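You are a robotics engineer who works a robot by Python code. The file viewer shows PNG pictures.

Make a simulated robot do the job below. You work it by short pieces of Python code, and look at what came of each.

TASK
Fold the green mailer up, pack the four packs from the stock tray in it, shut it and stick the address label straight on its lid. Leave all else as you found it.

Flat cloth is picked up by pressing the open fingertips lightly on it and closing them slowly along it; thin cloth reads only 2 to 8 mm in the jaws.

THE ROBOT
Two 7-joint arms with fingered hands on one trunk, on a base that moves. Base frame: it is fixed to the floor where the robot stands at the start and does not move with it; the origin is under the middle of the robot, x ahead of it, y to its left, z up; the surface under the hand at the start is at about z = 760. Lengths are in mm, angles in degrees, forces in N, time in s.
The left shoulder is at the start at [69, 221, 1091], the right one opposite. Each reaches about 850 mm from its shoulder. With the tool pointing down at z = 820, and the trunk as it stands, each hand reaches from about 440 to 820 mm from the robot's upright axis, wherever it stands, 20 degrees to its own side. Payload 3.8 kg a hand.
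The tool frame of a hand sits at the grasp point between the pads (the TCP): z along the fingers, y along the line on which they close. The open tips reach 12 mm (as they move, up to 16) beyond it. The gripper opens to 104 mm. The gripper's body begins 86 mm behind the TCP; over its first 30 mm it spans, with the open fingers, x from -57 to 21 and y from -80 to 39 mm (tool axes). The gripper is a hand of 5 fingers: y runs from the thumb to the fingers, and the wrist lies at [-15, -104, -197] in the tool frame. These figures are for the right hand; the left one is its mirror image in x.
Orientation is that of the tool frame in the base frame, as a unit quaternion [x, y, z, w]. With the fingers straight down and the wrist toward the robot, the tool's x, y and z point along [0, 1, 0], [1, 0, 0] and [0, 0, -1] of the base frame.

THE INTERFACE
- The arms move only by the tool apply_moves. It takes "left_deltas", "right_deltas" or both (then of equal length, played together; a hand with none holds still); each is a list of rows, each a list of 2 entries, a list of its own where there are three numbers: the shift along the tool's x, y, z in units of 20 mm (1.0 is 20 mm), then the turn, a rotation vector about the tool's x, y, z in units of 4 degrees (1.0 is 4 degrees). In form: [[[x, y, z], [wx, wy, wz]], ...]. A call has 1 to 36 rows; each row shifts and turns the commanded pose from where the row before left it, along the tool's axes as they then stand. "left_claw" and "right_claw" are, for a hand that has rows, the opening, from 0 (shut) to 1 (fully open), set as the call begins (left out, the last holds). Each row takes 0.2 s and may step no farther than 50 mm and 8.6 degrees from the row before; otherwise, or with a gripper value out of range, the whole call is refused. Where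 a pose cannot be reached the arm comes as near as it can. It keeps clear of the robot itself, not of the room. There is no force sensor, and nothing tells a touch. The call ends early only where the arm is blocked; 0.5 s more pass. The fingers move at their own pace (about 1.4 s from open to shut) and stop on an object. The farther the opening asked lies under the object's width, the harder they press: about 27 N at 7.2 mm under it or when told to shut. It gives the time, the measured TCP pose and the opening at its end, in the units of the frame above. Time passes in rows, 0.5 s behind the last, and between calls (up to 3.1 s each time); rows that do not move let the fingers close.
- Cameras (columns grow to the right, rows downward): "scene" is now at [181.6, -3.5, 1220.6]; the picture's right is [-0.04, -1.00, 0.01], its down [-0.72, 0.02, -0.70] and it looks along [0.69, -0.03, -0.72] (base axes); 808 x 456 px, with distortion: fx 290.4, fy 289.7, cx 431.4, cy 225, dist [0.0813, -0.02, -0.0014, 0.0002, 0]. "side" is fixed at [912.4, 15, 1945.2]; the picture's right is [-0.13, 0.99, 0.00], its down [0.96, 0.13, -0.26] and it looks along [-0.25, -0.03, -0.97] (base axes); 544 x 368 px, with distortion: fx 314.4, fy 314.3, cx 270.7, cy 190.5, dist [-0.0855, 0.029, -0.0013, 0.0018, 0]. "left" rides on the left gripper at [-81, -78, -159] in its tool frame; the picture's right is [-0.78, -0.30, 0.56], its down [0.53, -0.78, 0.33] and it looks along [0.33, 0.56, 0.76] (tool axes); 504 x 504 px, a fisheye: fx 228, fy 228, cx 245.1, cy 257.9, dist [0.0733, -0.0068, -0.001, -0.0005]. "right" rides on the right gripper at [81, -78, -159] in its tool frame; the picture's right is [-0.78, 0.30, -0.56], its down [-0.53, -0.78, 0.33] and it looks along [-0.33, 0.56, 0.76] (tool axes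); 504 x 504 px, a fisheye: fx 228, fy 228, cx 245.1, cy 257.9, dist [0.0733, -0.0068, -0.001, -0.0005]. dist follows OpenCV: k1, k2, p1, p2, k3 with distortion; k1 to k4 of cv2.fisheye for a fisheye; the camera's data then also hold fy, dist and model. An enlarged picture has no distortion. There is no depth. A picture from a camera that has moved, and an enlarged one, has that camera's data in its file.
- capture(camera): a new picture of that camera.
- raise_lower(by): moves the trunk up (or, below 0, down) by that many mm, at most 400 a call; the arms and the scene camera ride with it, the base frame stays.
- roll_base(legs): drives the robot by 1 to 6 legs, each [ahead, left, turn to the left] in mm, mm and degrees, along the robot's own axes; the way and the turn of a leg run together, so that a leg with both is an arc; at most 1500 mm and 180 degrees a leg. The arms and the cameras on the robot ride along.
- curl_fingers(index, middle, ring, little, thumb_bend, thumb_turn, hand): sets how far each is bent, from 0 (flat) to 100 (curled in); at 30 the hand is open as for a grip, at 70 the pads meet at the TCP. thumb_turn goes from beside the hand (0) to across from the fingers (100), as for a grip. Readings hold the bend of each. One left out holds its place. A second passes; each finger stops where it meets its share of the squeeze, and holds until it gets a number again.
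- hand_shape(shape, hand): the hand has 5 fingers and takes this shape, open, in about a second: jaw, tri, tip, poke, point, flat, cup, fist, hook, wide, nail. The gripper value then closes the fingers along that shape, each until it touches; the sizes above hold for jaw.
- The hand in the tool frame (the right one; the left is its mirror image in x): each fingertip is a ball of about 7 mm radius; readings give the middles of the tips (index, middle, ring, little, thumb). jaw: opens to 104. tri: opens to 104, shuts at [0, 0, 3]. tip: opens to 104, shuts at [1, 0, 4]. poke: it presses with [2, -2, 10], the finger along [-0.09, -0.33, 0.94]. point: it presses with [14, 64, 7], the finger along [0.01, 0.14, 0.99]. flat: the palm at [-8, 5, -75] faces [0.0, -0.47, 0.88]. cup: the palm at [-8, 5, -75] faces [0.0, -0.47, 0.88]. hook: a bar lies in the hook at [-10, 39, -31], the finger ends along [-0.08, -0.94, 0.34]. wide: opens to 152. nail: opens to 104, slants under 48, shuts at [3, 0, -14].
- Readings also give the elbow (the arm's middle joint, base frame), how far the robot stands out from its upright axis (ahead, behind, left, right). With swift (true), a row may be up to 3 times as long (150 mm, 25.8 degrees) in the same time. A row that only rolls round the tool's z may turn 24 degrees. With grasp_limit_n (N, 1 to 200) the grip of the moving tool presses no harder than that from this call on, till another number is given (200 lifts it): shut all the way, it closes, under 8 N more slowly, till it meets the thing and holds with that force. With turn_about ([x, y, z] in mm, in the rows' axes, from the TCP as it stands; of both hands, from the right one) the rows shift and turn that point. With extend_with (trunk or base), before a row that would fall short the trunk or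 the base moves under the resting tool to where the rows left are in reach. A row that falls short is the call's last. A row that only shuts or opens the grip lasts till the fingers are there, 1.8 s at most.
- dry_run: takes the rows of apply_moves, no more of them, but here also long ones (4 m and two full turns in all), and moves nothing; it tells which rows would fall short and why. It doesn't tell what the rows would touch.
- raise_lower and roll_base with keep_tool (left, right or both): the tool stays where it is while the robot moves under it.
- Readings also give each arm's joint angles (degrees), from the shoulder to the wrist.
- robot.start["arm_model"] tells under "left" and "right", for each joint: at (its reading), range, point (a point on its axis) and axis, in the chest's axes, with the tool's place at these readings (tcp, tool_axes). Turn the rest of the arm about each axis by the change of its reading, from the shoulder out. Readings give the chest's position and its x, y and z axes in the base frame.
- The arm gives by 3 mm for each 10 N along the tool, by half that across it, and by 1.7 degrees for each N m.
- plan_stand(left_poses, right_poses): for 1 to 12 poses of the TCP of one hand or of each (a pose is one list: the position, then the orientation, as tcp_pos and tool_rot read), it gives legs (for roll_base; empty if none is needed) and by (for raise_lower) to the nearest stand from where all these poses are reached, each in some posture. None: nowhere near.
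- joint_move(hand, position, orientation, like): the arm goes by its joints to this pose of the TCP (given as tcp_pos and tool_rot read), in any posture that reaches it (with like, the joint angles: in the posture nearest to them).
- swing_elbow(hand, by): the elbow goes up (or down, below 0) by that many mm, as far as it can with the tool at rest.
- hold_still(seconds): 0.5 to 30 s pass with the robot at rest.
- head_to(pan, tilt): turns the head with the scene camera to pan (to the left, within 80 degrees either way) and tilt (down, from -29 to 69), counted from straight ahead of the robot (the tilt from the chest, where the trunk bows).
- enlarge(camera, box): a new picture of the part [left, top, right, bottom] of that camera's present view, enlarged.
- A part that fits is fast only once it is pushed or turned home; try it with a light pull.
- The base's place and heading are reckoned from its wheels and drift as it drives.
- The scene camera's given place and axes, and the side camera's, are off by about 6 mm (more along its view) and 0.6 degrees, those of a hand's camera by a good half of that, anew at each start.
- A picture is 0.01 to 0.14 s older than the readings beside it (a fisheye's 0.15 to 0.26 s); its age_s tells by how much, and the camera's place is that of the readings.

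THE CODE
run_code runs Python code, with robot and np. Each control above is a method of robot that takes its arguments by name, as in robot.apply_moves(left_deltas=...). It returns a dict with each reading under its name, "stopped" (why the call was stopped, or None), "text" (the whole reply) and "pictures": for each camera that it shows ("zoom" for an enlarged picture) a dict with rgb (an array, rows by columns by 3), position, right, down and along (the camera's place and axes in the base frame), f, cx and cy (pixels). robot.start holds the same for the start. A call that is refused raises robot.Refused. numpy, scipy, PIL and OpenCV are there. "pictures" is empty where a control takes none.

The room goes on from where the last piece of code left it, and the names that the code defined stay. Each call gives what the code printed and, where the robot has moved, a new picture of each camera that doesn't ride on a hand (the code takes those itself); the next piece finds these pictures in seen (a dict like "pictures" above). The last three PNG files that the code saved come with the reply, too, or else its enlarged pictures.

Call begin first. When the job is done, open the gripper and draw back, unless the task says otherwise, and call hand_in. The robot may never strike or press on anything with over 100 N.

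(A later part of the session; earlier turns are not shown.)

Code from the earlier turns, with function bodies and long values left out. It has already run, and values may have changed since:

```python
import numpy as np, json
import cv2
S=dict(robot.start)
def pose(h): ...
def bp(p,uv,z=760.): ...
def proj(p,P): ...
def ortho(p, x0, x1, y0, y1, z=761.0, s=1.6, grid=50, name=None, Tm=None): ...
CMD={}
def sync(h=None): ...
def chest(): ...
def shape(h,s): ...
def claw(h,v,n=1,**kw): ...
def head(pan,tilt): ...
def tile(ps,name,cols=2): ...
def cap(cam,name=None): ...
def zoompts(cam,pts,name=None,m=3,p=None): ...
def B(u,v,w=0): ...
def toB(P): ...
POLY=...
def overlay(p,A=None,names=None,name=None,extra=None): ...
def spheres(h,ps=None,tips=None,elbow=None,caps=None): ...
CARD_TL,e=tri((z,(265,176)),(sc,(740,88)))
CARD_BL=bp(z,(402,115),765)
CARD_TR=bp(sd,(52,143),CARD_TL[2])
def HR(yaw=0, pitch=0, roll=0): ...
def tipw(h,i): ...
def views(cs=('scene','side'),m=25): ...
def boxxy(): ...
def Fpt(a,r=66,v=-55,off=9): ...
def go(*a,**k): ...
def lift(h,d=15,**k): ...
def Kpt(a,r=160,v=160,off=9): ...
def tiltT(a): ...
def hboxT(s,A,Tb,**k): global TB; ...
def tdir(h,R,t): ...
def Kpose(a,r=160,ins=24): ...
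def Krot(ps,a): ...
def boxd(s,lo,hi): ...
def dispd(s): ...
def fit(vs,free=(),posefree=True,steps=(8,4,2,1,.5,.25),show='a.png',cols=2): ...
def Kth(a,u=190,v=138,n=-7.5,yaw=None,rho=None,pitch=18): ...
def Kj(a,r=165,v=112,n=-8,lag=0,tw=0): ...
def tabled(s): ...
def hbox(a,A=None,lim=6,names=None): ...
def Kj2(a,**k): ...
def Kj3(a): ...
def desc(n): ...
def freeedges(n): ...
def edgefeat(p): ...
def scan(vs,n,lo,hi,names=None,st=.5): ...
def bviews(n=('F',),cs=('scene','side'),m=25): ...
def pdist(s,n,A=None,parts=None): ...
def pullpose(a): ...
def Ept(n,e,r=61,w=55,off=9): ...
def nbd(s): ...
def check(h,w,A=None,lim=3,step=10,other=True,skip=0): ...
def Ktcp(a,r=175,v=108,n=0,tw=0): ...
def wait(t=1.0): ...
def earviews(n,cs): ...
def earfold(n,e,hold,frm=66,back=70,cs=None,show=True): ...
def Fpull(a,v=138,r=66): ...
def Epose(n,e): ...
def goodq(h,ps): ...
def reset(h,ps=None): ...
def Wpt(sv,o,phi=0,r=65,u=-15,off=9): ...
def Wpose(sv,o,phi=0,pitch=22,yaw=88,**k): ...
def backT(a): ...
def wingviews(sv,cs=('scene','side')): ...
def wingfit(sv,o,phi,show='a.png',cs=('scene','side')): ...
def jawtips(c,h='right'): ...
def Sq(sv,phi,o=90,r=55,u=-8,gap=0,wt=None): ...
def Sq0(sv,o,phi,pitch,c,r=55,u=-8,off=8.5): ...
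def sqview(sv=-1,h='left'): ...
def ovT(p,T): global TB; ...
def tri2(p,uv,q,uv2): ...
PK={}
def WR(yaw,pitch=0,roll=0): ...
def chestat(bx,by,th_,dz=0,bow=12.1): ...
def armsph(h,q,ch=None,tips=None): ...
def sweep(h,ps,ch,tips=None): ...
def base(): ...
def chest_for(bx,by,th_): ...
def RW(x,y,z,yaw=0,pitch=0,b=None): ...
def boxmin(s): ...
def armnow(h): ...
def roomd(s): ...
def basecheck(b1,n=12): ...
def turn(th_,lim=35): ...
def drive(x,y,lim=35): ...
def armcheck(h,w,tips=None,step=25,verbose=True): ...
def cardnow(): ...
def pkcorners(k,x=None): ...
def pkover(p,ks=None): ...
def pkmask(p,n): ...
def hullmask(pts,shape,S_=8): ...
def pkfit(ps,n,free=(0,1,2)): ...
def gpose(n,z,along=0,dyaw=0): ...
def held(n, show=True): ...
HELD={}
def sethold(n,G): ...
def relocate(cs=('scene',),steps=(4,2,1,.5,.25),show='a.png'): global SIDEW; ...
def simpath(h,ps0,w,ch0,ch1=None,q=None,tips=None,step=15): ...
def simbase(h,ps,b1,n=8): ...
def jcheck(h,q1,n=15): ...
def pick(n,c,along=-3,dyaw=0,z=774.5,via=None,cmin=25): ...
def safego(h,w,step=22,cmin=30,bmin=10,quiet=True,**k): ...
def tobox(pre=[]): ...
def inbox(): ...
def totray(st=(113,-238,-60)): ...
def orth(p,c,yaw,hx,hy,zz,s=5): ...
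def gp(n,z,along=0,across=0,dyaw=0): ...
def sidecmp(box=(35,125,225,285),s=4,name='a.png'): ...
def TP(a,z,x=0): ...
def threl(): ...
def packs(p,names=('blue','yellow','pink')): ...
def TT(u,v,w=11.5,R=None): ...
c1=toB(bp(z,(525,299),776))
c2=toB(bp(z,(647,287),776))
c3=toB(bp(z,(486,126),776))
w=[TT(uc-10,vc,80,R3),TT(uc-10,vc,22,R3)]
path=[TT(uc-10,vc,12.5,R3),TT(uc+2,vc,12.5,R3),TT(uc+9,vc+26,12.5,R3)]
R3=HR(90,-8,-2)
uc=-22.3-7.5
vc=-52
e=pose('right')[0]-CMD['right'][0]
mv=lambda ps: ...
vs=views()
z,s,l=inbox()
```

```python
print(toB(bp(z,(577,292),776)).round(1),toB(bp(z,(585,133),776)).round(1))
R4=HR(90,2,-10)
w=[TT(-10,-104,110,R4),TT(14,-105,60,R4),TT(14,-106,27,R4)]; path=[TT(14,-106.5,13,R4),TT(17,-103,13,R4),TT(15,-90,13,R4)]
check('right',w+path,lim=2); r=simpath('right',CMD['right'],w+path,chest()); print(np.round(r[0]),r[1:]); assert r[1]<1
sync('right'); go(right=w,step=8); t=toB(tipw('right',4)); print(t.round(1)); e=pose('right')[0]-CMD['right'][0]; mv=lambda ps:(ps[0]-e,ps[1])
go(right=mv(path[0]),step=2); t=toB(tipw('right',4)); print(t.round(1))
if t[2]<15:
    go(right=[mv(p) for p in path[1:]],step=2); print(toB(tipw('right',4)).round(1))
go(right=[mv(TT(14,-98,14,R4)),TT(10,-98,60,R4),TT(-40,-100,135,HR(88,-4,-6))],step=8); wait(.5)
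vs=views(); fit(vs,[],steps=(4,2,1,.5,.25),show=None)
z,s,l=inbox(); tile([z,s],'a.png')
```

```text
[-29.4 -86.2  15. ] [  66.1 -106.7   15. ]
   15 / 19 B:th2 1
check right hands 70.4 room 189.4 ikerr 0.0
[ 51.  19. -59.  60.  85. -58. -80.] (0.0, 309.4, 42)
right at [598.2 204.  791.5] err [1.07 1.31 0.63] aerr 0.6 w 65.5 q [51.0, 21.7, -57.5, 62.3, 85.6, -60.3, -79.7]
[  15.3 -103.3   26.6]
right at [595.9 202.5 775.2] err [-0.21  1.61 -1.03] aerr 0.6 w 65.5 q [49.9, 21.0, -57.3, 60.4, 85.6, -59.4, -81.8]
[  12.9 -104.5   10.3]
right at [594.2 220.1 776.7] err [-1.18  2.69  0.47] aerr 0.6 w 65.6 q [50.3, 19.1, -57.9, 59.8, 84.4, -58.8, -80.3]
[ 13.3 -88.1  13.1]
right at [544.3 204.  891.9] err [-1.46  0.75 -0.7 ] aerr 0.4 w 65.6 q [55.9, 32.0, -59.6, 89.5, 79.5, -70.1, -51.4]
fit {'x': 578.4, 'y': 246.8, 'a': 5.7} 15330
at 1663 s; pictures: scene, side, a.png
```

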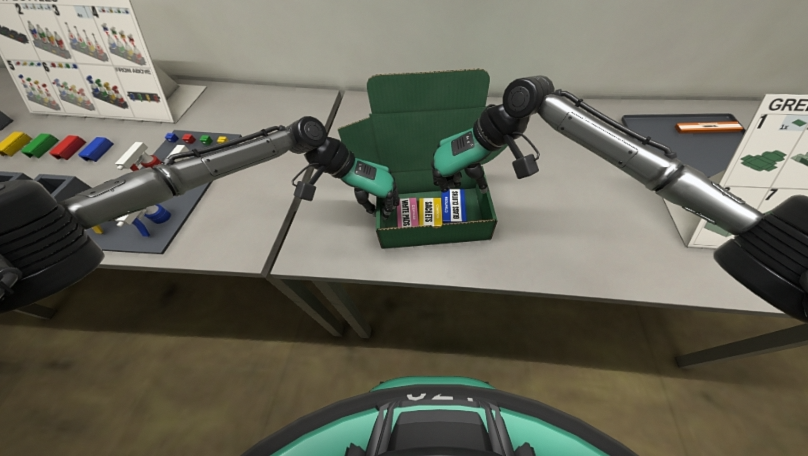

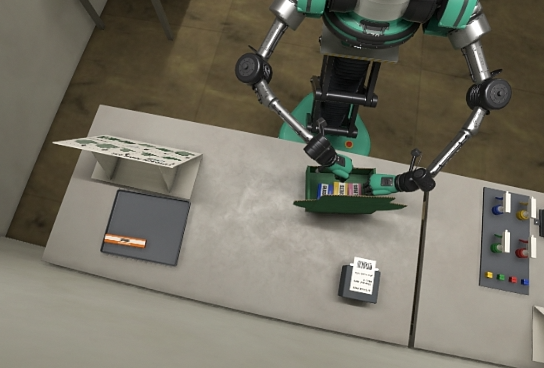

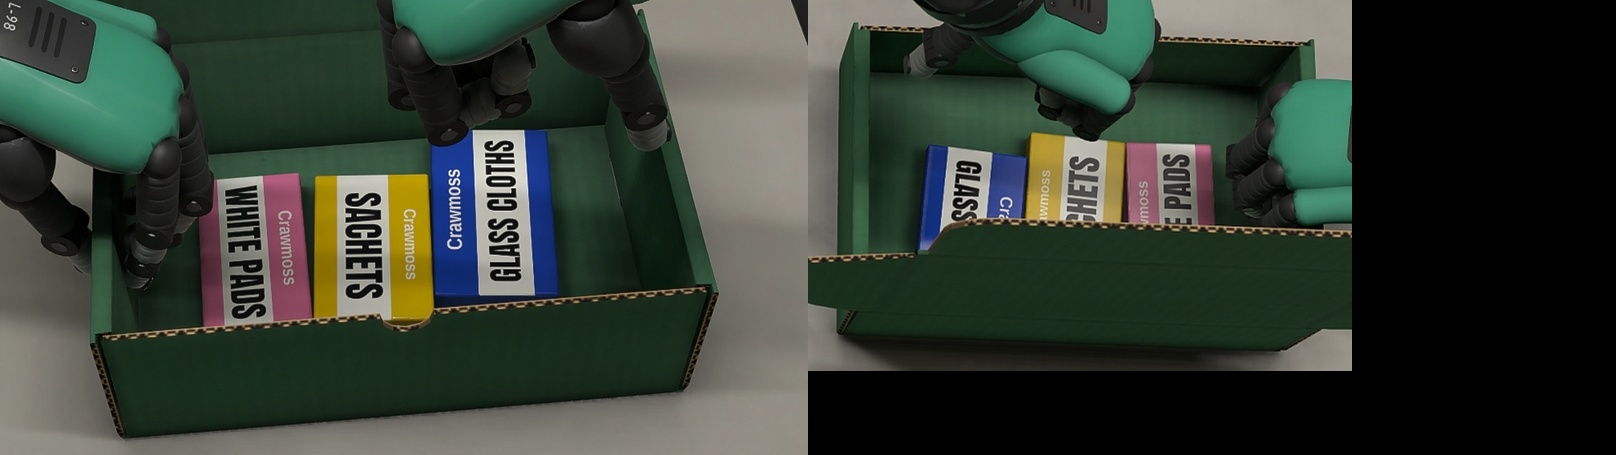

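```python
claw('left',.36,n=3); wait(.5); sync()
P,R=CMD['left']; go(left=(P+[0,0,75],R),step=12)
safego('right',[(B(-70,-170,200),HR(65,0)),RW(484,-275,1030,25,10)])
shape('right','jaw')
vs=views(); fit(vs,[],steps=(2,1,.5,.25),show=None)
safego('left',[(B(-25,170,190),HR(-85)),(B(-10,290,300),HR(-55)),RW(520,500,1135,-15)]); print(S['left_joint angles'])
for st in[(113,-240,-60),(130,-225,-70),(138,-215,-75),(140,-190,-78)]:
    ch=chest_for(*st); p0=RW(520,500,1135,-15,b=np.array(st))
    for y,yaw,roll_ in[(-487,-3,0),(-487,-14,0),(-487,-14,-10)]:
        w=[(np.array([870,-470,1000.]),WR(-45)),(np.array([870,y,880.]),WR(yaw,0,roll_)),(np.array([868,y,775.]),WR(yaw,0,roll_))]
        r=simpath('left',p0,w,ch); print(st,y,yaw,roll_,np.round(r[0]),r[1:])
```

```text
left at [551.3 364.  886. ] err [-0.6  0.2 -1.5] aerr 0.0 w 36.4 q [70.4, 44.0, -79.6, 83.2, 107.2, -62.2, -64.0]
[ 42.  83. -39. 120.  75. -46.  13.] (0.0, 264.3, 24) {'card': 264.3, 'box': 55, 'disp': 268.7, 'nb': 522.2, 'table': 137.3}
fit {'x': 578.4, 'y': 247.3, 'a': 5.7} 18380
[ 89.  79. -67.  78.  95. -73. -16.] (0.0, 639.3, 40) {'card': 644.2, 'box': 48, 'disp': 226.3, 'nb': 225.9, 'table': 131.2}
[86.8, 78.2, -64.1, 77.7, 95.0, -73.3, -16.7]
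(113, -240, -60) -487 -3 0 [ 63.  43. -82.  40.  45. -48.  76.] (0.0, -0.1, 38)
(113, -240, -60) -487 -14 0 [ 62.  47. -81.  44.  48. -41.  66.] (0.0, 4.5, 42)
(113, -240, -60) -487 -14 -10 [ 59.  52. -80.  48.  54. -32.  67.] (0.0, 18.5, 45)
(130, -225, -70) -487 -3 0 [ 59.  62. -85.  58.  46. -50.  89.] (0.0, 28.1, 45)
(130, -225, -70) -487 -14 0 [ 58.  65. -85.  61.  46. -43.  80.] (0.0, 33.5, 45)
(130, -225, -70) -487 -14 -10 [ 56.  69. -86.  63.  48. -32.  86.] (0.0, 44.6, 45)
(138, -215, -75) -487 -3 0 [ 58.  69. -88.  64.  46. -50.  95.] (0.0, 40.2, 44)
(138, -215, -75) -487 -14 0 [ 57.  72. -89.  66.  46. -42.  87.] (0.0, 45.9, 44)
(138, -215, -75) -487 -14 -10 [ 57.  76. -92.  69.  45. -30.  95.] (0.0, 53.9, 44)
(140, -190, -78) -487 -3 0 [ 58.  69. -88.  62.  48. -50.  95.] (0.0, 41.1, 44)
(140, -190, -78) -487 -14 0 [ 57.  72. -89.  65.  48. -42.  87.] (0.0, 47.0, 44)
(140, -190, -78) -487 -14 -10 [ 57.  76. -92.  67.  46. -30.  97.] (0.0, 55.4, 44)
at 1679 s; pictures: scene, side, 1957_zoom.png, 1959_zoom.png
```

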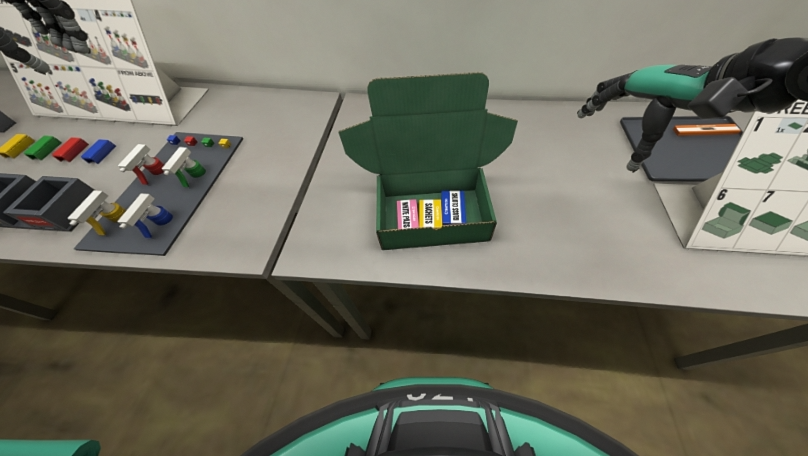

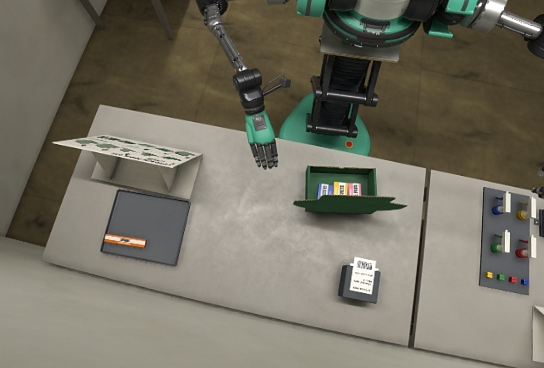

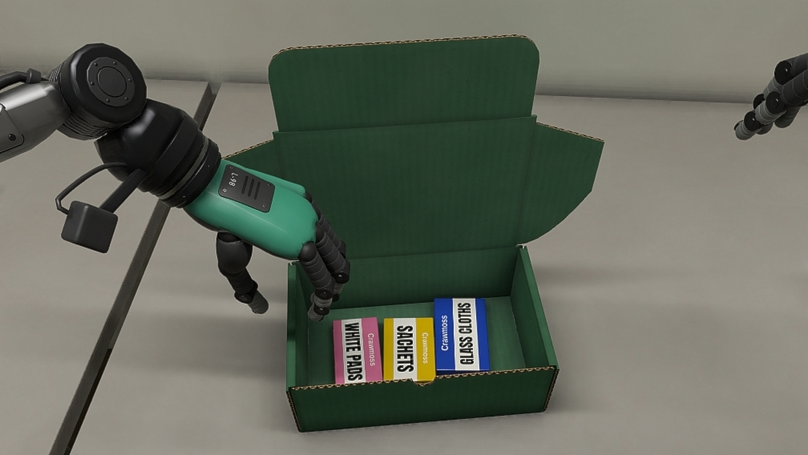

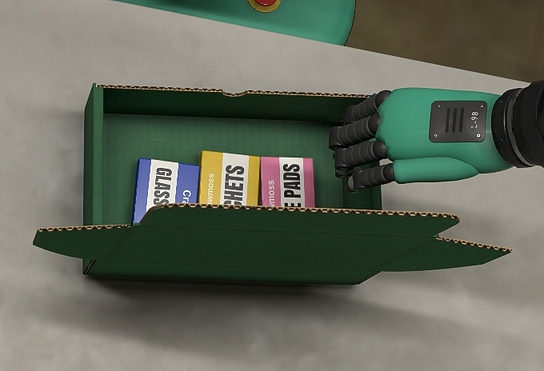

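```python
turn(-76); drive(110,-205); drive(137,-205); head(35,35)
safego('left',[(np.array([860,-480,1100.]),WR(-70)),(np.array([870,-465,1000.]),WR(-50)),(np.array([875,-475,890.]),WR(-25))]); cardnow(); wait(.5)
PK['orange'].update(c=np.array([872,-537,776.4]),yaw=88)
z=zoompts('left',pkcorners(PK['orange']),m=30); pkfit(z,'orange')
sc=cap('scene'); im=np.ascontiguousarray(sc['rgb']).copy()
for P in(CARD_TL,CARD_TR,CARD_BL): u,v=proj(sc,P)[0]; cv2.circle(im,(int(u),int(v)),2,(255,0,0),-1)
tile([pkover(z,[PK['orange']]),im],'a.png')
```

```text
turn {'card': 175.6, 'box': 100, 'disp': 282.3, 'nb': 243.9, 'table': 251.5}
None [] [59.6, 240.5, -75.6] [56.1, 253.2, 1232.1]
drive {'card': 109.1, 'box': 122, 'disp': 393.6, 'nb': 530.9, 'table': 362.8}
None [] [111.0, -200.3, -74.6] [106.5, -191.0, 1232.1]
drive {'card': 142.5, 'box': 307, 'disp': 563.2, 'nb': 913.4, 'table': 361.4}
None [] [134.6, -207.1, -75.0] [134.1, -195.9, 1231.0]
[ 66.  86. -85.  80.  56. -45.  64.] (0.0, 110.3, 43) {'card': 110.3, 'box': 244, 'disp': 513.4, 'nb': 852.1, 'table': 117.8}
card now (110.9, 'fore') elbow [649.7, -141.0, 1205.6]
orange [ 879.  -531.8   90.2] shift [7.  5.2 2.2] err 0.017
at 1698 s; pictures: scene, side, a.png
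```

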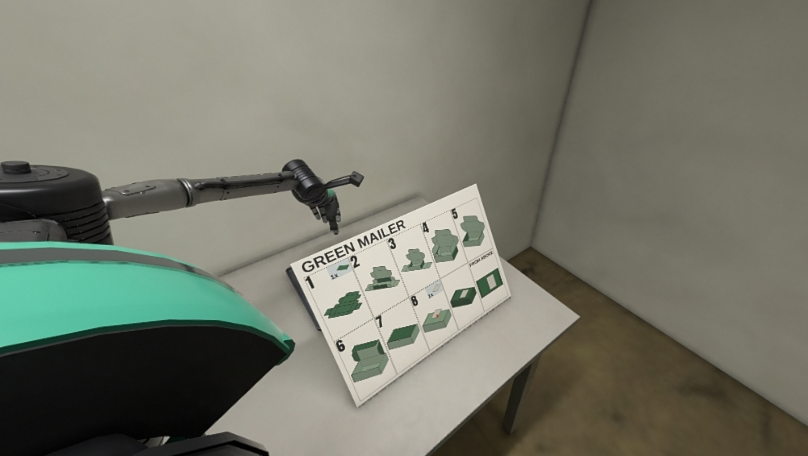

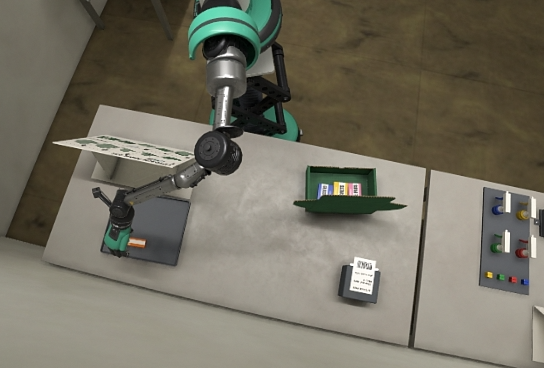

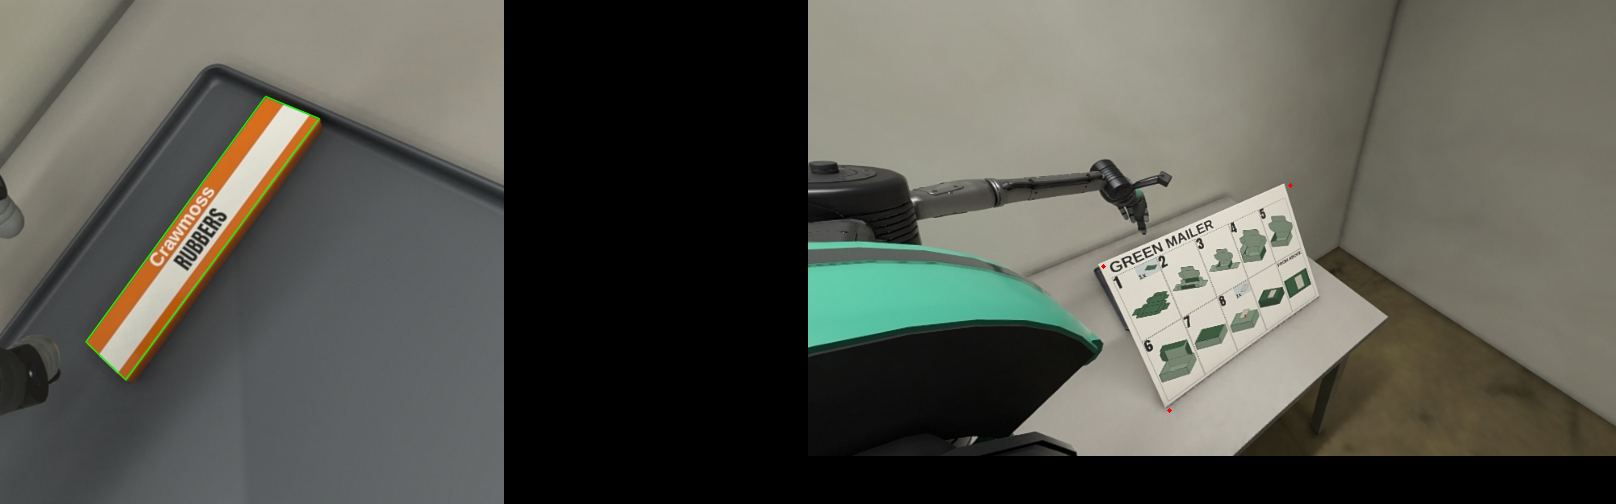

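```python
CARD0=(CARD_TL.copy(),CARD_TR.copy(),CARD_BL.copy())
CARD_TL=bp(sc,(290,264),1024); CARD_TR=bp(sc,(477,184),1024); CARD_BL=bp(sc,(357,406),765); print(CARD_TL-CARD0[0],CARD_TR-CARD0[1],CARD_BL-CARD0[2])
sync('left'); pick('orange',.44,along=40,dyaw=-3,cmin=22)
```

```text
[12.97  4.94 -0.47] [12.72  4.63 -0.47] [11.79  3.29  0.  ]
[ 56.  65. -82.  57.  47. -49.  90.] (0.0, 26.8, 55)
left at [ 878.7 -491.4  784.7] err [-0.13  0.35 -1.3 ] aerr 0.4 w 43.6 q [61.6, 66.9, -89.1, 59.9, 48.9, -50.6, 90.9]
left at [ 878.9 -492.9  776.5] err [-0.05 -0.8   2.  ] aerr 0.4 w 43.6 q [60.5, 65.3, -89.0, 57.7, 48.9, -49.3, 91.1]
card now (29.7, 'fore') elbow [634.6, -231.0, 1143.4]
left jaw w 20.2 bend [62.0, 63.0, 65.0, 68.0, 59.0, 100.0] tips [[-4.6, 16.8, 3.9], [12.2, 16.4, 4.3], [28.3, 14.8, 0.2], [43.6, 11.8, -11.4], [-1.1, -21.6, 3.0]]
[-38.7   1.8   0.3]
left at [ 879.  -493.   799.2] err [ 0.05 -0.9  -0.3 ] aerr 0.4 w 20.7 q [62.2, 68.5, -87.8, 62.3, 48.7, -52.4, 90.1]
left jaw w 20.7 bend [62.0, 63.0, 64.0, 68.0, 59.0, 100.0] tips [[-6.9, 17.2, 4.3], [10.3, 17.0, 4.8], [26.8, 14.6, -0.5], [43.6, 11.8, -11.4], [1.1, -21.6, 2.7]]
at 1710 s; pictures: scene, side, b.png
```

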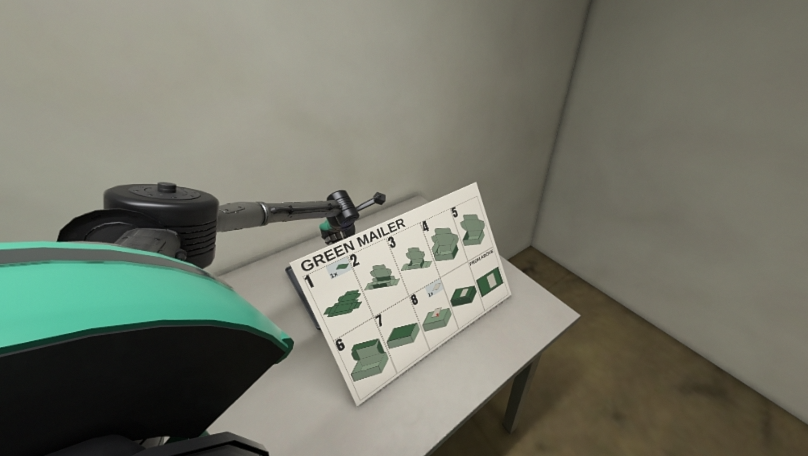

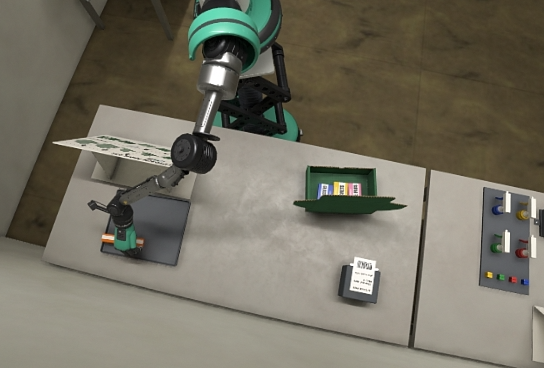

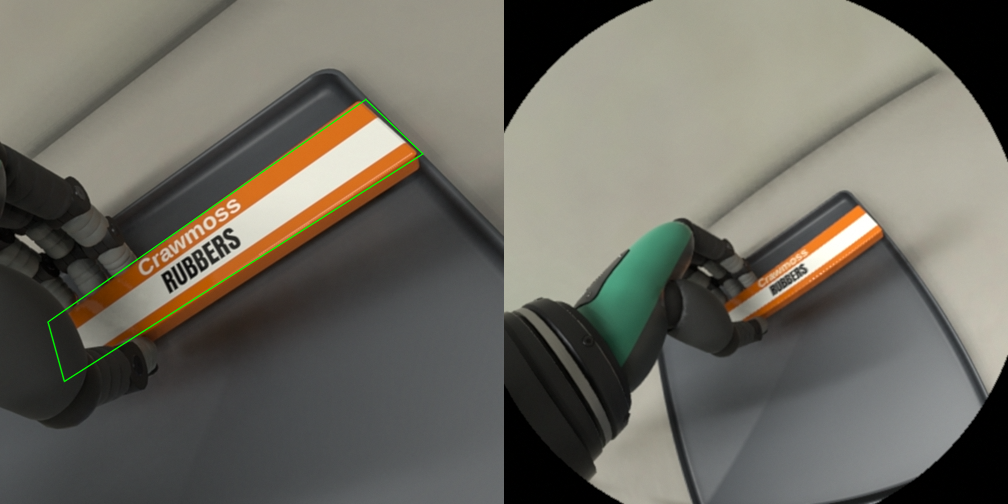

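```python
P,R=CMD['left']; safego('left',[(np.array([872,-455,806.]),WR(-3))],step=8,cmin=25); wait(.5)
l=zoompts('left',[[x,y,772] for x in(880,960) for y in(-450,-640)],m=5); s=zoompts('side',[[x,y,760] for x in(660,960) for y in(-300,-640)])
o=ortho(l,840,980,-650,-420,z=773,s=3.5,grid=20); tile([o,s],'a.png'); sidecmp(name='b.png')
```

```text
[ 61.  77. -89.  73.  47. -52.  94.] (0.0, 46.3, 58) {'card': 46.9, 'box': 267, 'disp': 529.4, 'nb': 907.4, 'table': 30.7}
at 1715 s; pictures: scene, side, a.png, b.png
```

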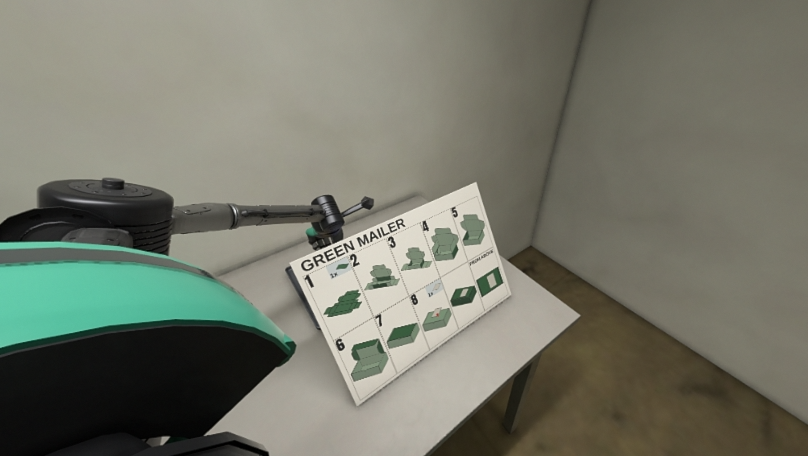

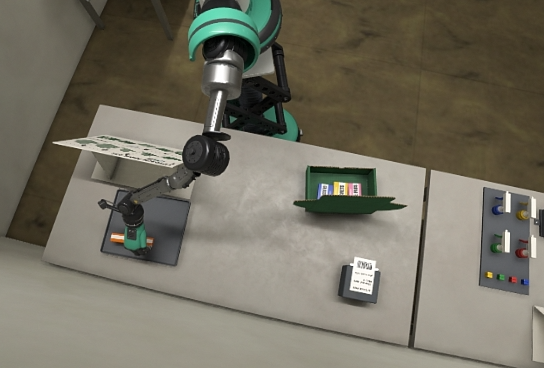

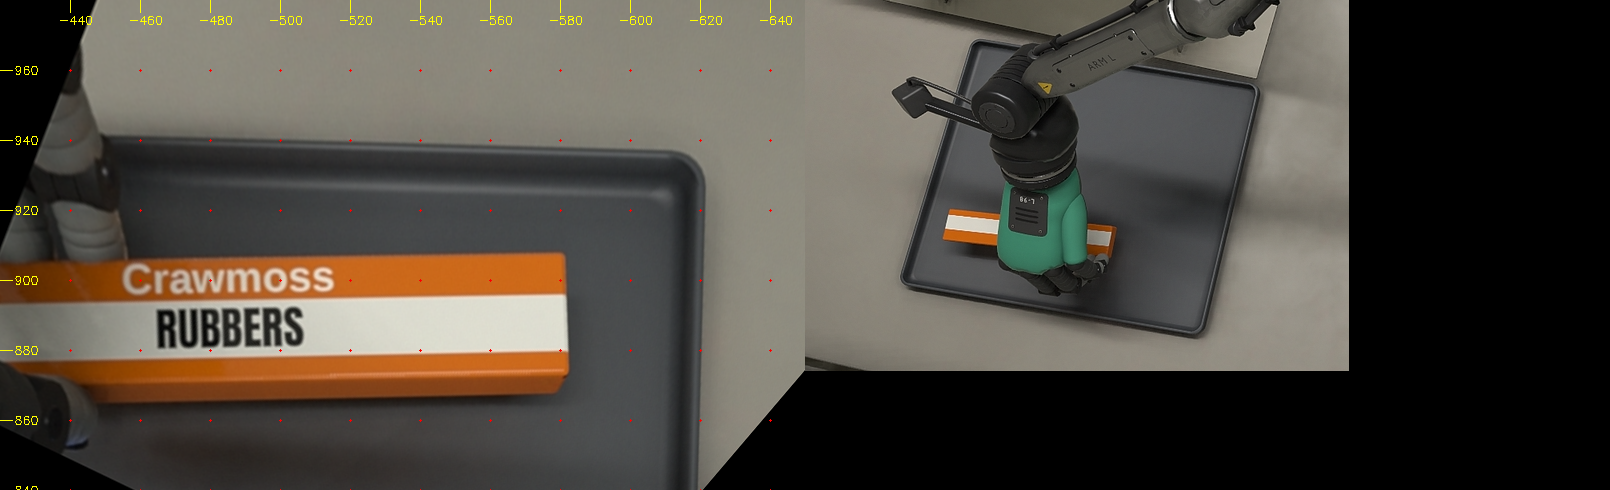

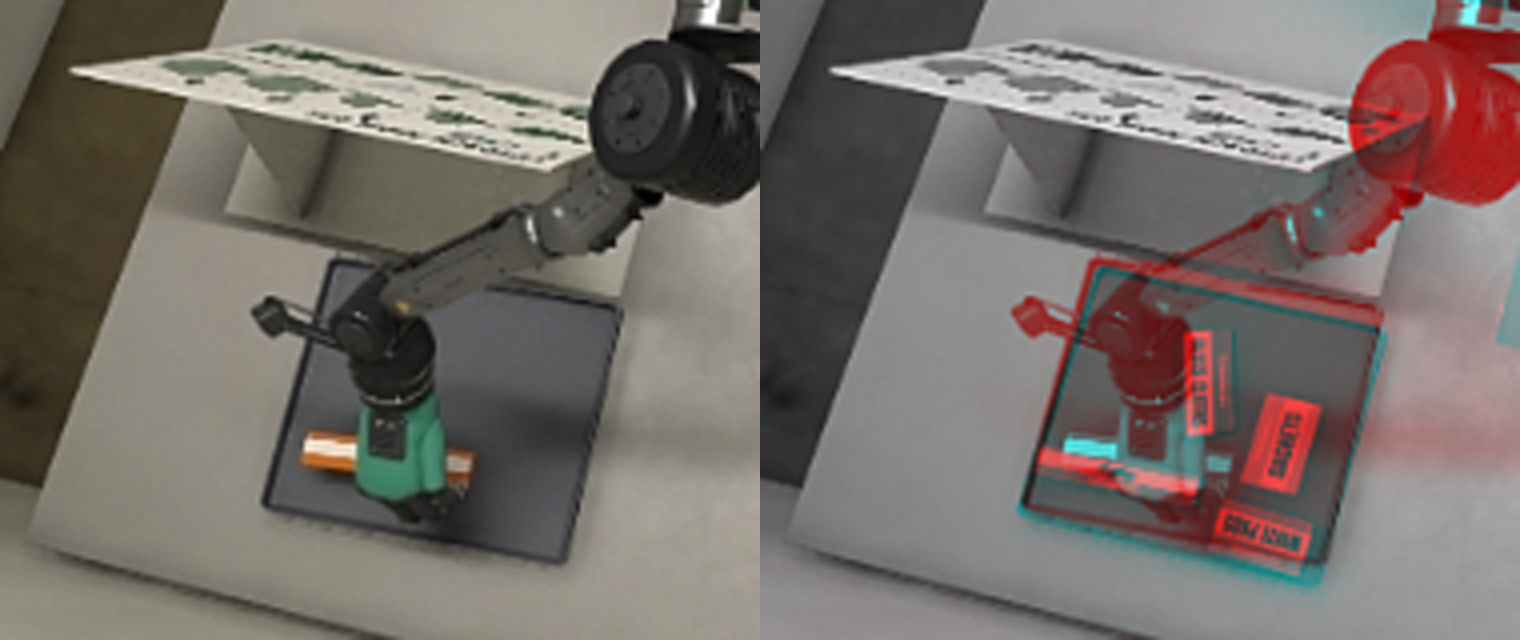

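```python
Ro=WR(-3); sync('left')
safego('left',[(np.array([898,-445,795.]),Ro),(np.array([903,-445,784.]),Ro)],step=6,cmin=25); e=pose('left')[0]-CMD['left'][0]
go(left=[(np.array([905,-445,777.3])-e,Ro),(np.array([928,-446,777.3])-e,Ro)],step=2.5)
go(left=[(np.array([915,-440,779.])-e,Ro),(np.array([888,-412,782.])-e,Ro)],step=4)
go(left=(np.array([888,-412,775.8])-e,Ro),step=2); Pg=pose('left')
claw('left',.44,n=3); wait(.5)
Tg=np.eye(4); Tg[:3,:3]=Pg[1]; Tg[:3,3]=Pg[0]; To=Tg@HELD['orange']; PK['orange'].update(c=np.array([To[0,3],To[1,3],776.4]),yaw=88)
safego('left',[(Pg[0]+[0,0,25],Ro),(np.array([885,-425,850.]),WR(-8))],step=10); wait(.5)
z=zoompts('left',pkcorners(PK['orange']),m=20); pkfit(z,'orange'); tile([pkover(z,[PK['orange']])],'a.png',1); sidecmp(name='b.png')
```

```text
[ 58.  73. -88.  61.  51. -45.  89.] (0.0, 50.1, 59) {'card': 50.1, 'box': 267, 'disp': 529.8, 'nb': 909.3, 'table': 12.1}
left at [ 927.6 -446.7  778.5] err [-0.5 -1.8  1.4] aerr 0.4 w 20.8 q [56.9, 68.2, -86.5, 50.9, 55.0, -41.7, 81.9]
left at [ 888.  -411.8  781.8] err [-0.1 -0.9  0. ] aerr 0.4 w 20.8 q [53.7, 79.5, -87.2, 71.4, 46.7, -44.8, 95.4]
left at [ 887.8 -411.8  777.7] err [-0.3 -0.9  2.1] aerr 0.5 w 20.9 q [53.2, 78.8, -87.4, 70.5, 46.5, -44.1, 95.9]
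[ 58.  87. -83.  80.  50. -49.  85.] (0.0, 55.7, 60) {'card': 55.7, 'box': 255, 'disp': 515.1, 'nb': 876.9, 'table': 17.1}
orange [ 887.2 -451.8   91.2] shift [-0.5 -1.2  3.2] err 0.068
at 1731 s; pictures: scene, side, a.png, b.png
```

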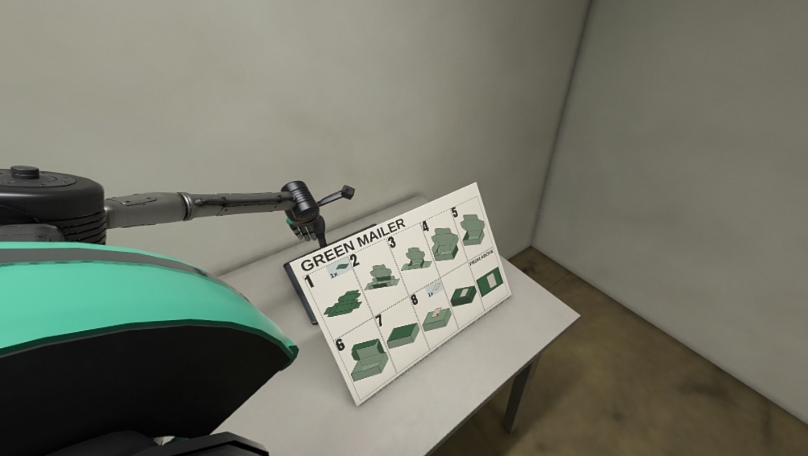

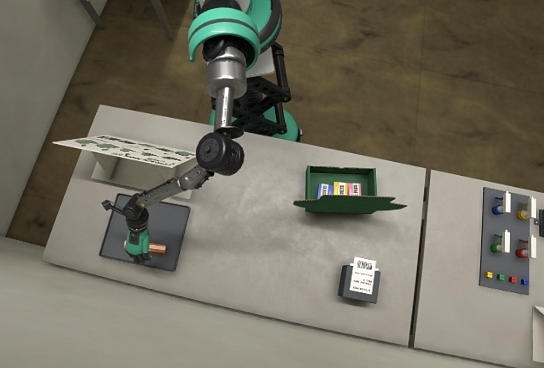

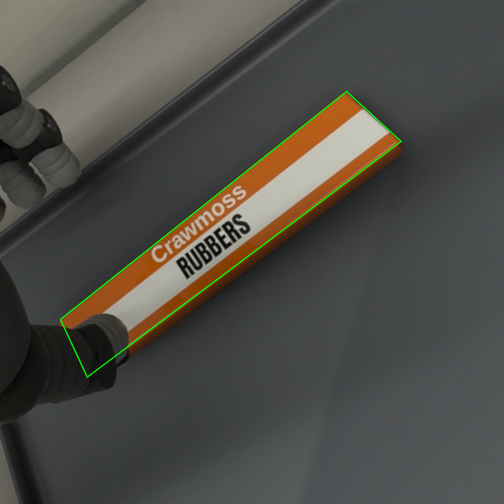

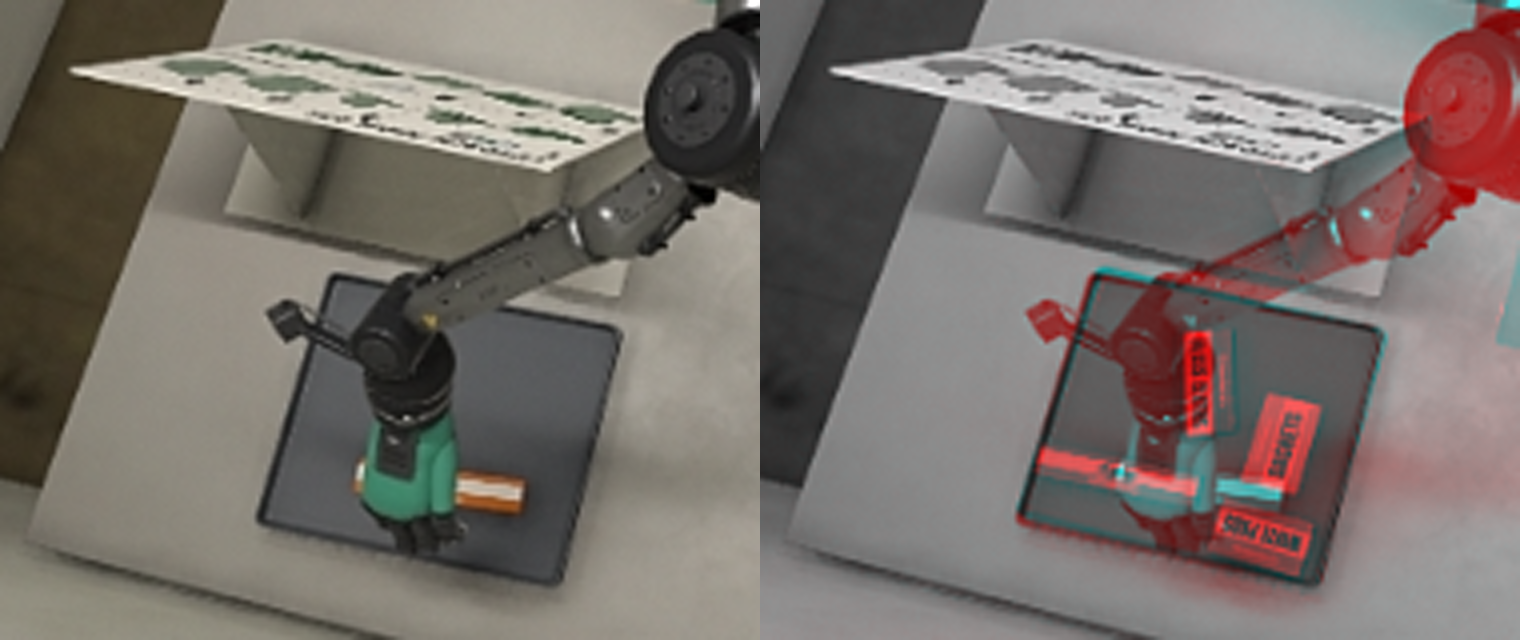

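```python
sync('left'); pick('orange',.44,along=0,dyaw=-2,cmin=25)
tobox(pre=[(np.array([885,-450,860.]),WR(-8)),(np.array([870,-440,920.]),WR(-40))]) if False else None
safego('left',[(np.array([885,-450,870.]),WR(-8)),(np.array([870,-465,1000.]),WR(-45)),(np.array([860,-480,1100.]),WR(-70)),RW(520,500,1135,-15)])
drive(100,-190); drive(55,245); turn(0); head(0,52); print(S['left_width'],S['left_joint angles'])
vs=relocate()
```

```text
[ 55.  71. -84.  63.  48. -48.  93.] (0.0, 37.1, 61)
left at [ 890.2 -452.3  786.4] err [ 2.95 -0.5   0.4 ] aerr 0.3 w 47.1 q [57.3, 72.3, -86.7, 63.7, 49.3, -48.7, 91.9]
left at [ 885.3 -452.   776. ] err [ 1.01 -0.7   1.5 ] aerr 0.3 w 47.1 q [56.3, 71.5, -86.9, 63.2, 48.4, -47.9, 93.5]
card now (38.7, 'fore') elbow [639.9, -203.4, 1156.8]
left jaw w 25.2 bend [61.0, 62.0, 63.0, 66.0, 59.0, 100.0] tips [[-5.7, 19.1, 4.2], [11.1, 18.5, 4.9], [26.7, 17.2, 0.1], [42.0, 14.6, -12.8], [-1.4, -21.6, 3.8]]
[-0.2  1.4 -0.6]
left at [ 884.2 -450.8  800.5] err [-0.09  0.5   1.  ] aerr 0.3 w 23.8 q [57.8, 74.7, -85.5, 67.7, 48.7, -50.8, 92.2]
left jaw w 23.8 bend [61.0, 62.0, 63.0, 66.0, 59.0, 100.0] tips [[-6.0, 18.7, 3.8], [11.3, 16.9, 4.3], [26.9, 16.7, 0.7], [42.0, 14.6, -12.8], [-1.4, -21.6, 3.8]]
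[ 85.  78. -61.  78.  94. -73. -17.] (0.0, 56.1, 42) {'card': 61.6, 'box': 244, 'disp': 513.4, 'nb': 852.2, 'table': 51.2}
drive {'card': 132.8, 'box': 297, 'disp': 560.6, 'nb': 903.1, 'table': 366.0}
None [] [98.4, -187.3, -74.9] [97.1, -177.9, 1236.0]
drive {'card': 111.4, 'box': 122, 'disp': 392.7, 'nb': 529.8, 'table': 365.8}
None [] [56.0, 246.0, -74.2] [54.7, 254.1, 1235.4]
turn {'card': 181.2, 'box': 99, 'disp': 285.3, 'nb': 244.3, 'table': 250.9}
None [] [58.4, 243.0, -0.6] [45.9, 241.7, 1234.6]
22.2 [79.2, 78.1, -55.4, 78.2, 93.4, -73.8, -16.9]
fit {'x': 575.4, 'y': 250.8, 'a': 5.5} 10847
drift [-3.   3.5] -0.25
at 1759 s; pictures: scene, side, b.png, a.png
```

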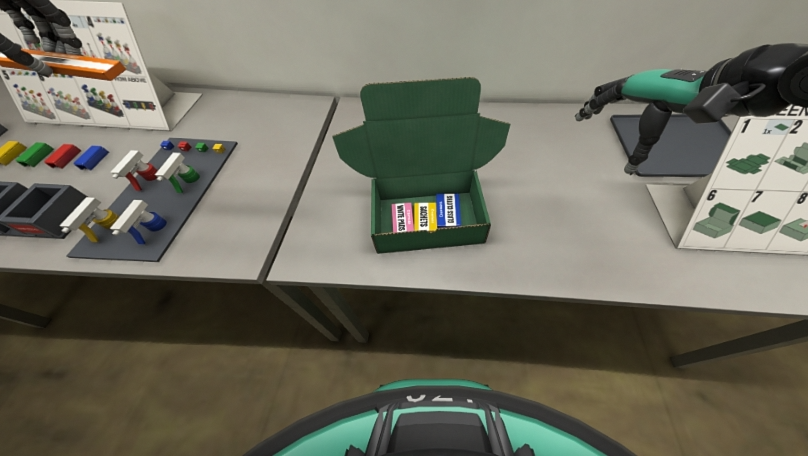

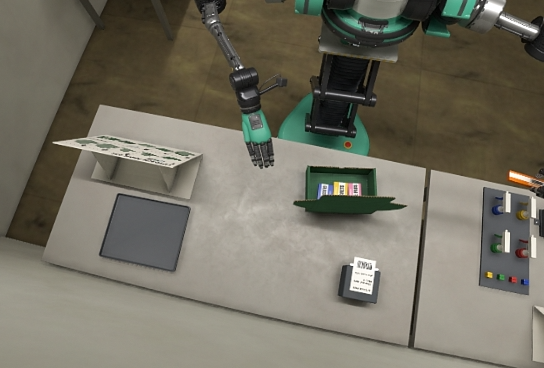

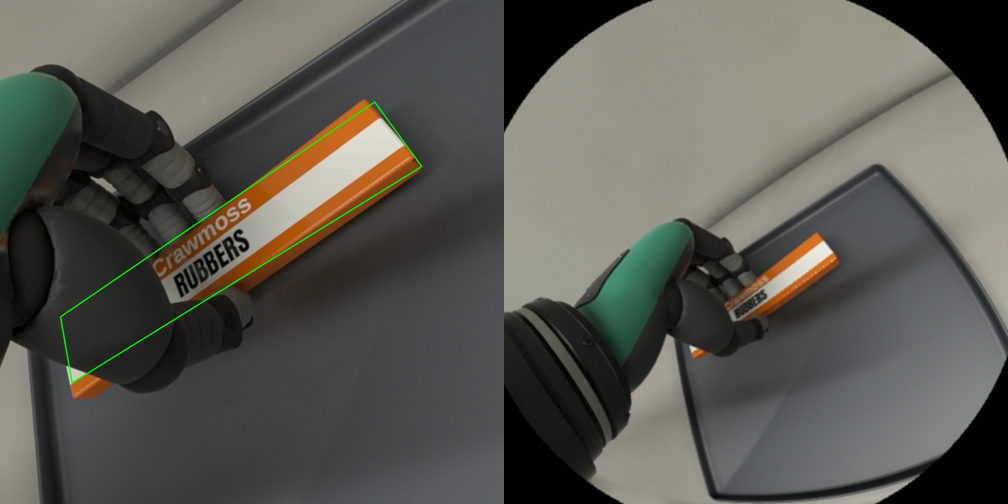

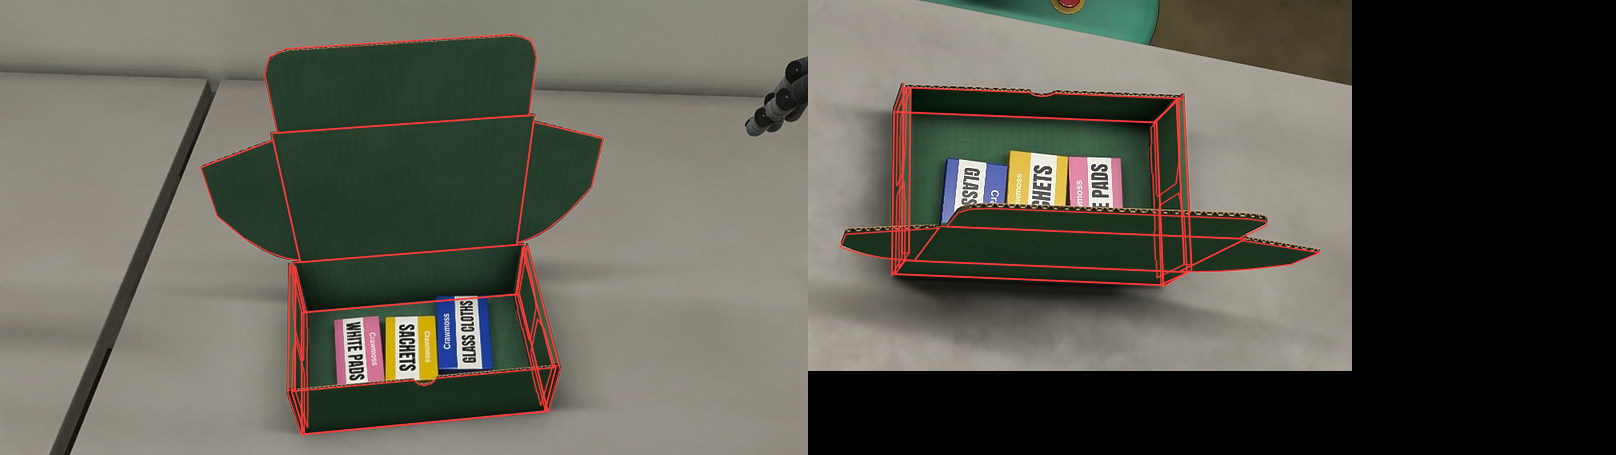

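```python
CARD_TL,CARD_TR,CARD_BL=[c+[3,2,0] for c in CARD0]
Ro=HR(-5)
safego('left',[(B(-20,300,290),HR(-15)),(B(-15,100,200),HR(-8)),(B(-2,4,120),Ro)]); sync('left'); wait(.5)
im,z_=held('orange'); check('left',[(B(4,4,60),Ro),(B(4,4,28),Ro)],lim=12,)
z,s,l=inbox(); tile([z,s,im],'a.png')
```

```text
[ 63.  27. -80.  97.  27. -77.  74.] (0.0, 480.1, 21) {'card': 480.1, 'box': 38, 'disp': 208.2, 'nb': 219.8, 'table': 110.0}
check left hands 164.4 room 188.3 ikerr 0.0
at 1768 s; pictures: scene, side, a.png
```

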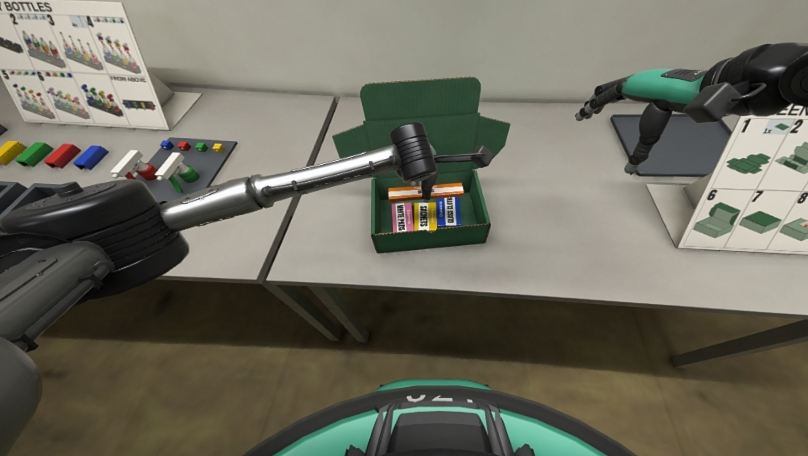

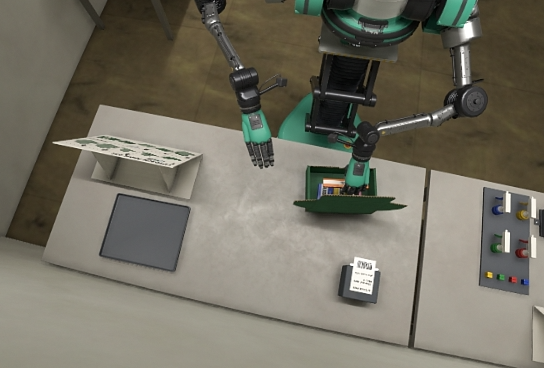

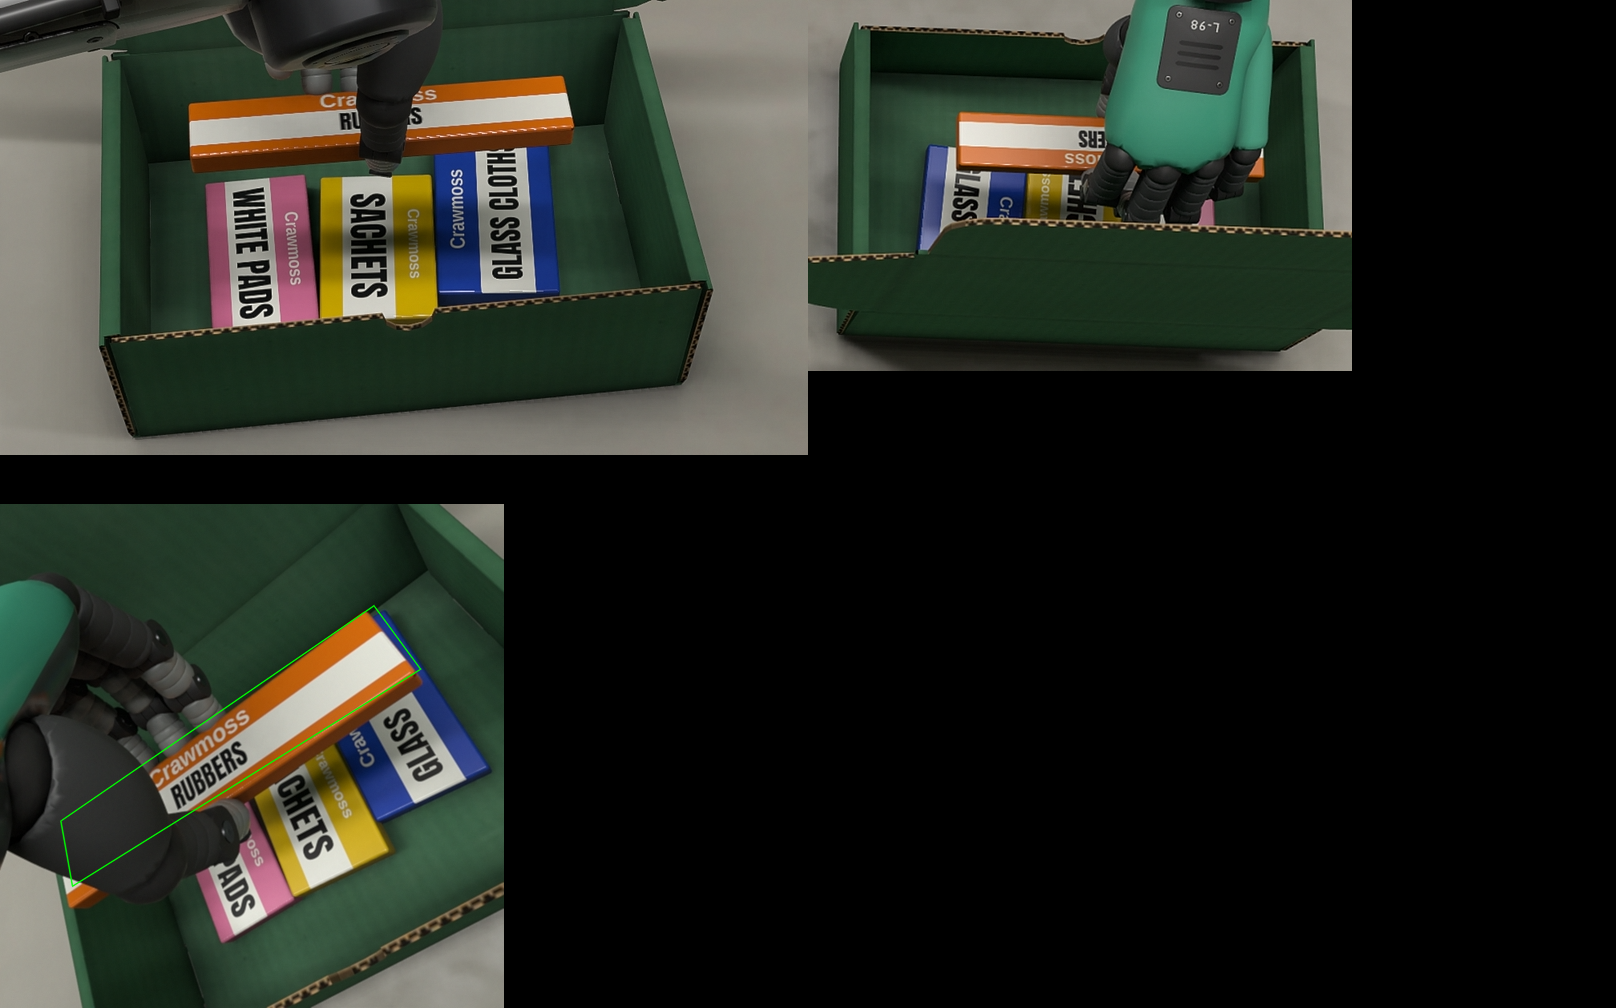

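```python
go(left=[(B(6,3,60),Ro),(B(6,3,38),Ro)],step=10); e=pose('left')[0]-CMD['left'][0]
go(left=(B(6,3,28.5)-e,Ro),step=2.5)
claw('left',.38,n=3); wait(.5)
go(left=[(B(6,3,45)-e,Ro),(B(-5,5,125),Ro)],step=12)
safego('left',[(B(-30,130,190),HR(-25)),(B(-40,270,190),HR(-45))]); wait(.5)
vs=views(); fit(vs,['K','LID','T','DL','DR'],steps=(2,1,.5,.25),show=None)
z,s,l=inbox(); tile([z,s,l,overlay(vs[0])],'a.png')
print(np.round(POLY['DL'],1)); print(np.round(POLY['T'],1)); print(np.round(POLY['LID'],1)); print(np.round(POLY['K'],1))
```

```text
left at [580.  254.5 800.9] err [-1.13  0.09  1.9 ] aerr 0.4 w 23.0 q [56.7, 23.0, -82.8, 86.4, 20.7, -67.2, 75.5]
left at [579.9 254.3 789.6] err [-2.36 -0.02  2.  ] aerr 0.4 w 23.0 q [56.9, 22.6, -84.2, 84.7, 20.5, -65.7, 76.5]
left at [567.1 256.6 887.2] err [-2.89  1.25  1.2 ] aerr 0.3 w 39.6 q [62.5, 27.6, -79.2, 99.4, 27.3, -78.1, 74.0]
[ 64.  82. -73. 115.  87. -44.  -9.] (0.0, 500.1, 24) {'card': 512.0, 'box': 36, 'disp': 210.9, 'nb': 214.0, 'table': 126.1}
fit {'x': 576.2, 'y': 250.8, 'a': 5.5, 'K': 87.8, 'LID': 0.5, 'T': 1.8, 'DL': -1.5, 'DR': -2.8} 21156
[[160 115]
 [164 128]
 [174 145]
 [195 165]
 [225 184]
 [281 184]
 [305 115]]
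[[ 312.  -110. ]
 [ 365.  -110. ]
 [ 379.  -104. ]
 [ 384.5  -90. ]
 [ 384.5   90. ]
 [ 379.   104. ]
 [ 365.   110. ]
 [ 312.   110. ]]
[[ 157.5 -115. ]
 [ 312.  -115. ]
 [ 312.   115. ]
 [ 157.5  115. ]]
[[  79.3 -123. ]
 [ 157.5 -123. ]
 [ 157.5  123. ]
 [  79.3  123. ]]
at 1784 s; pictures: scene, side, a.png
```

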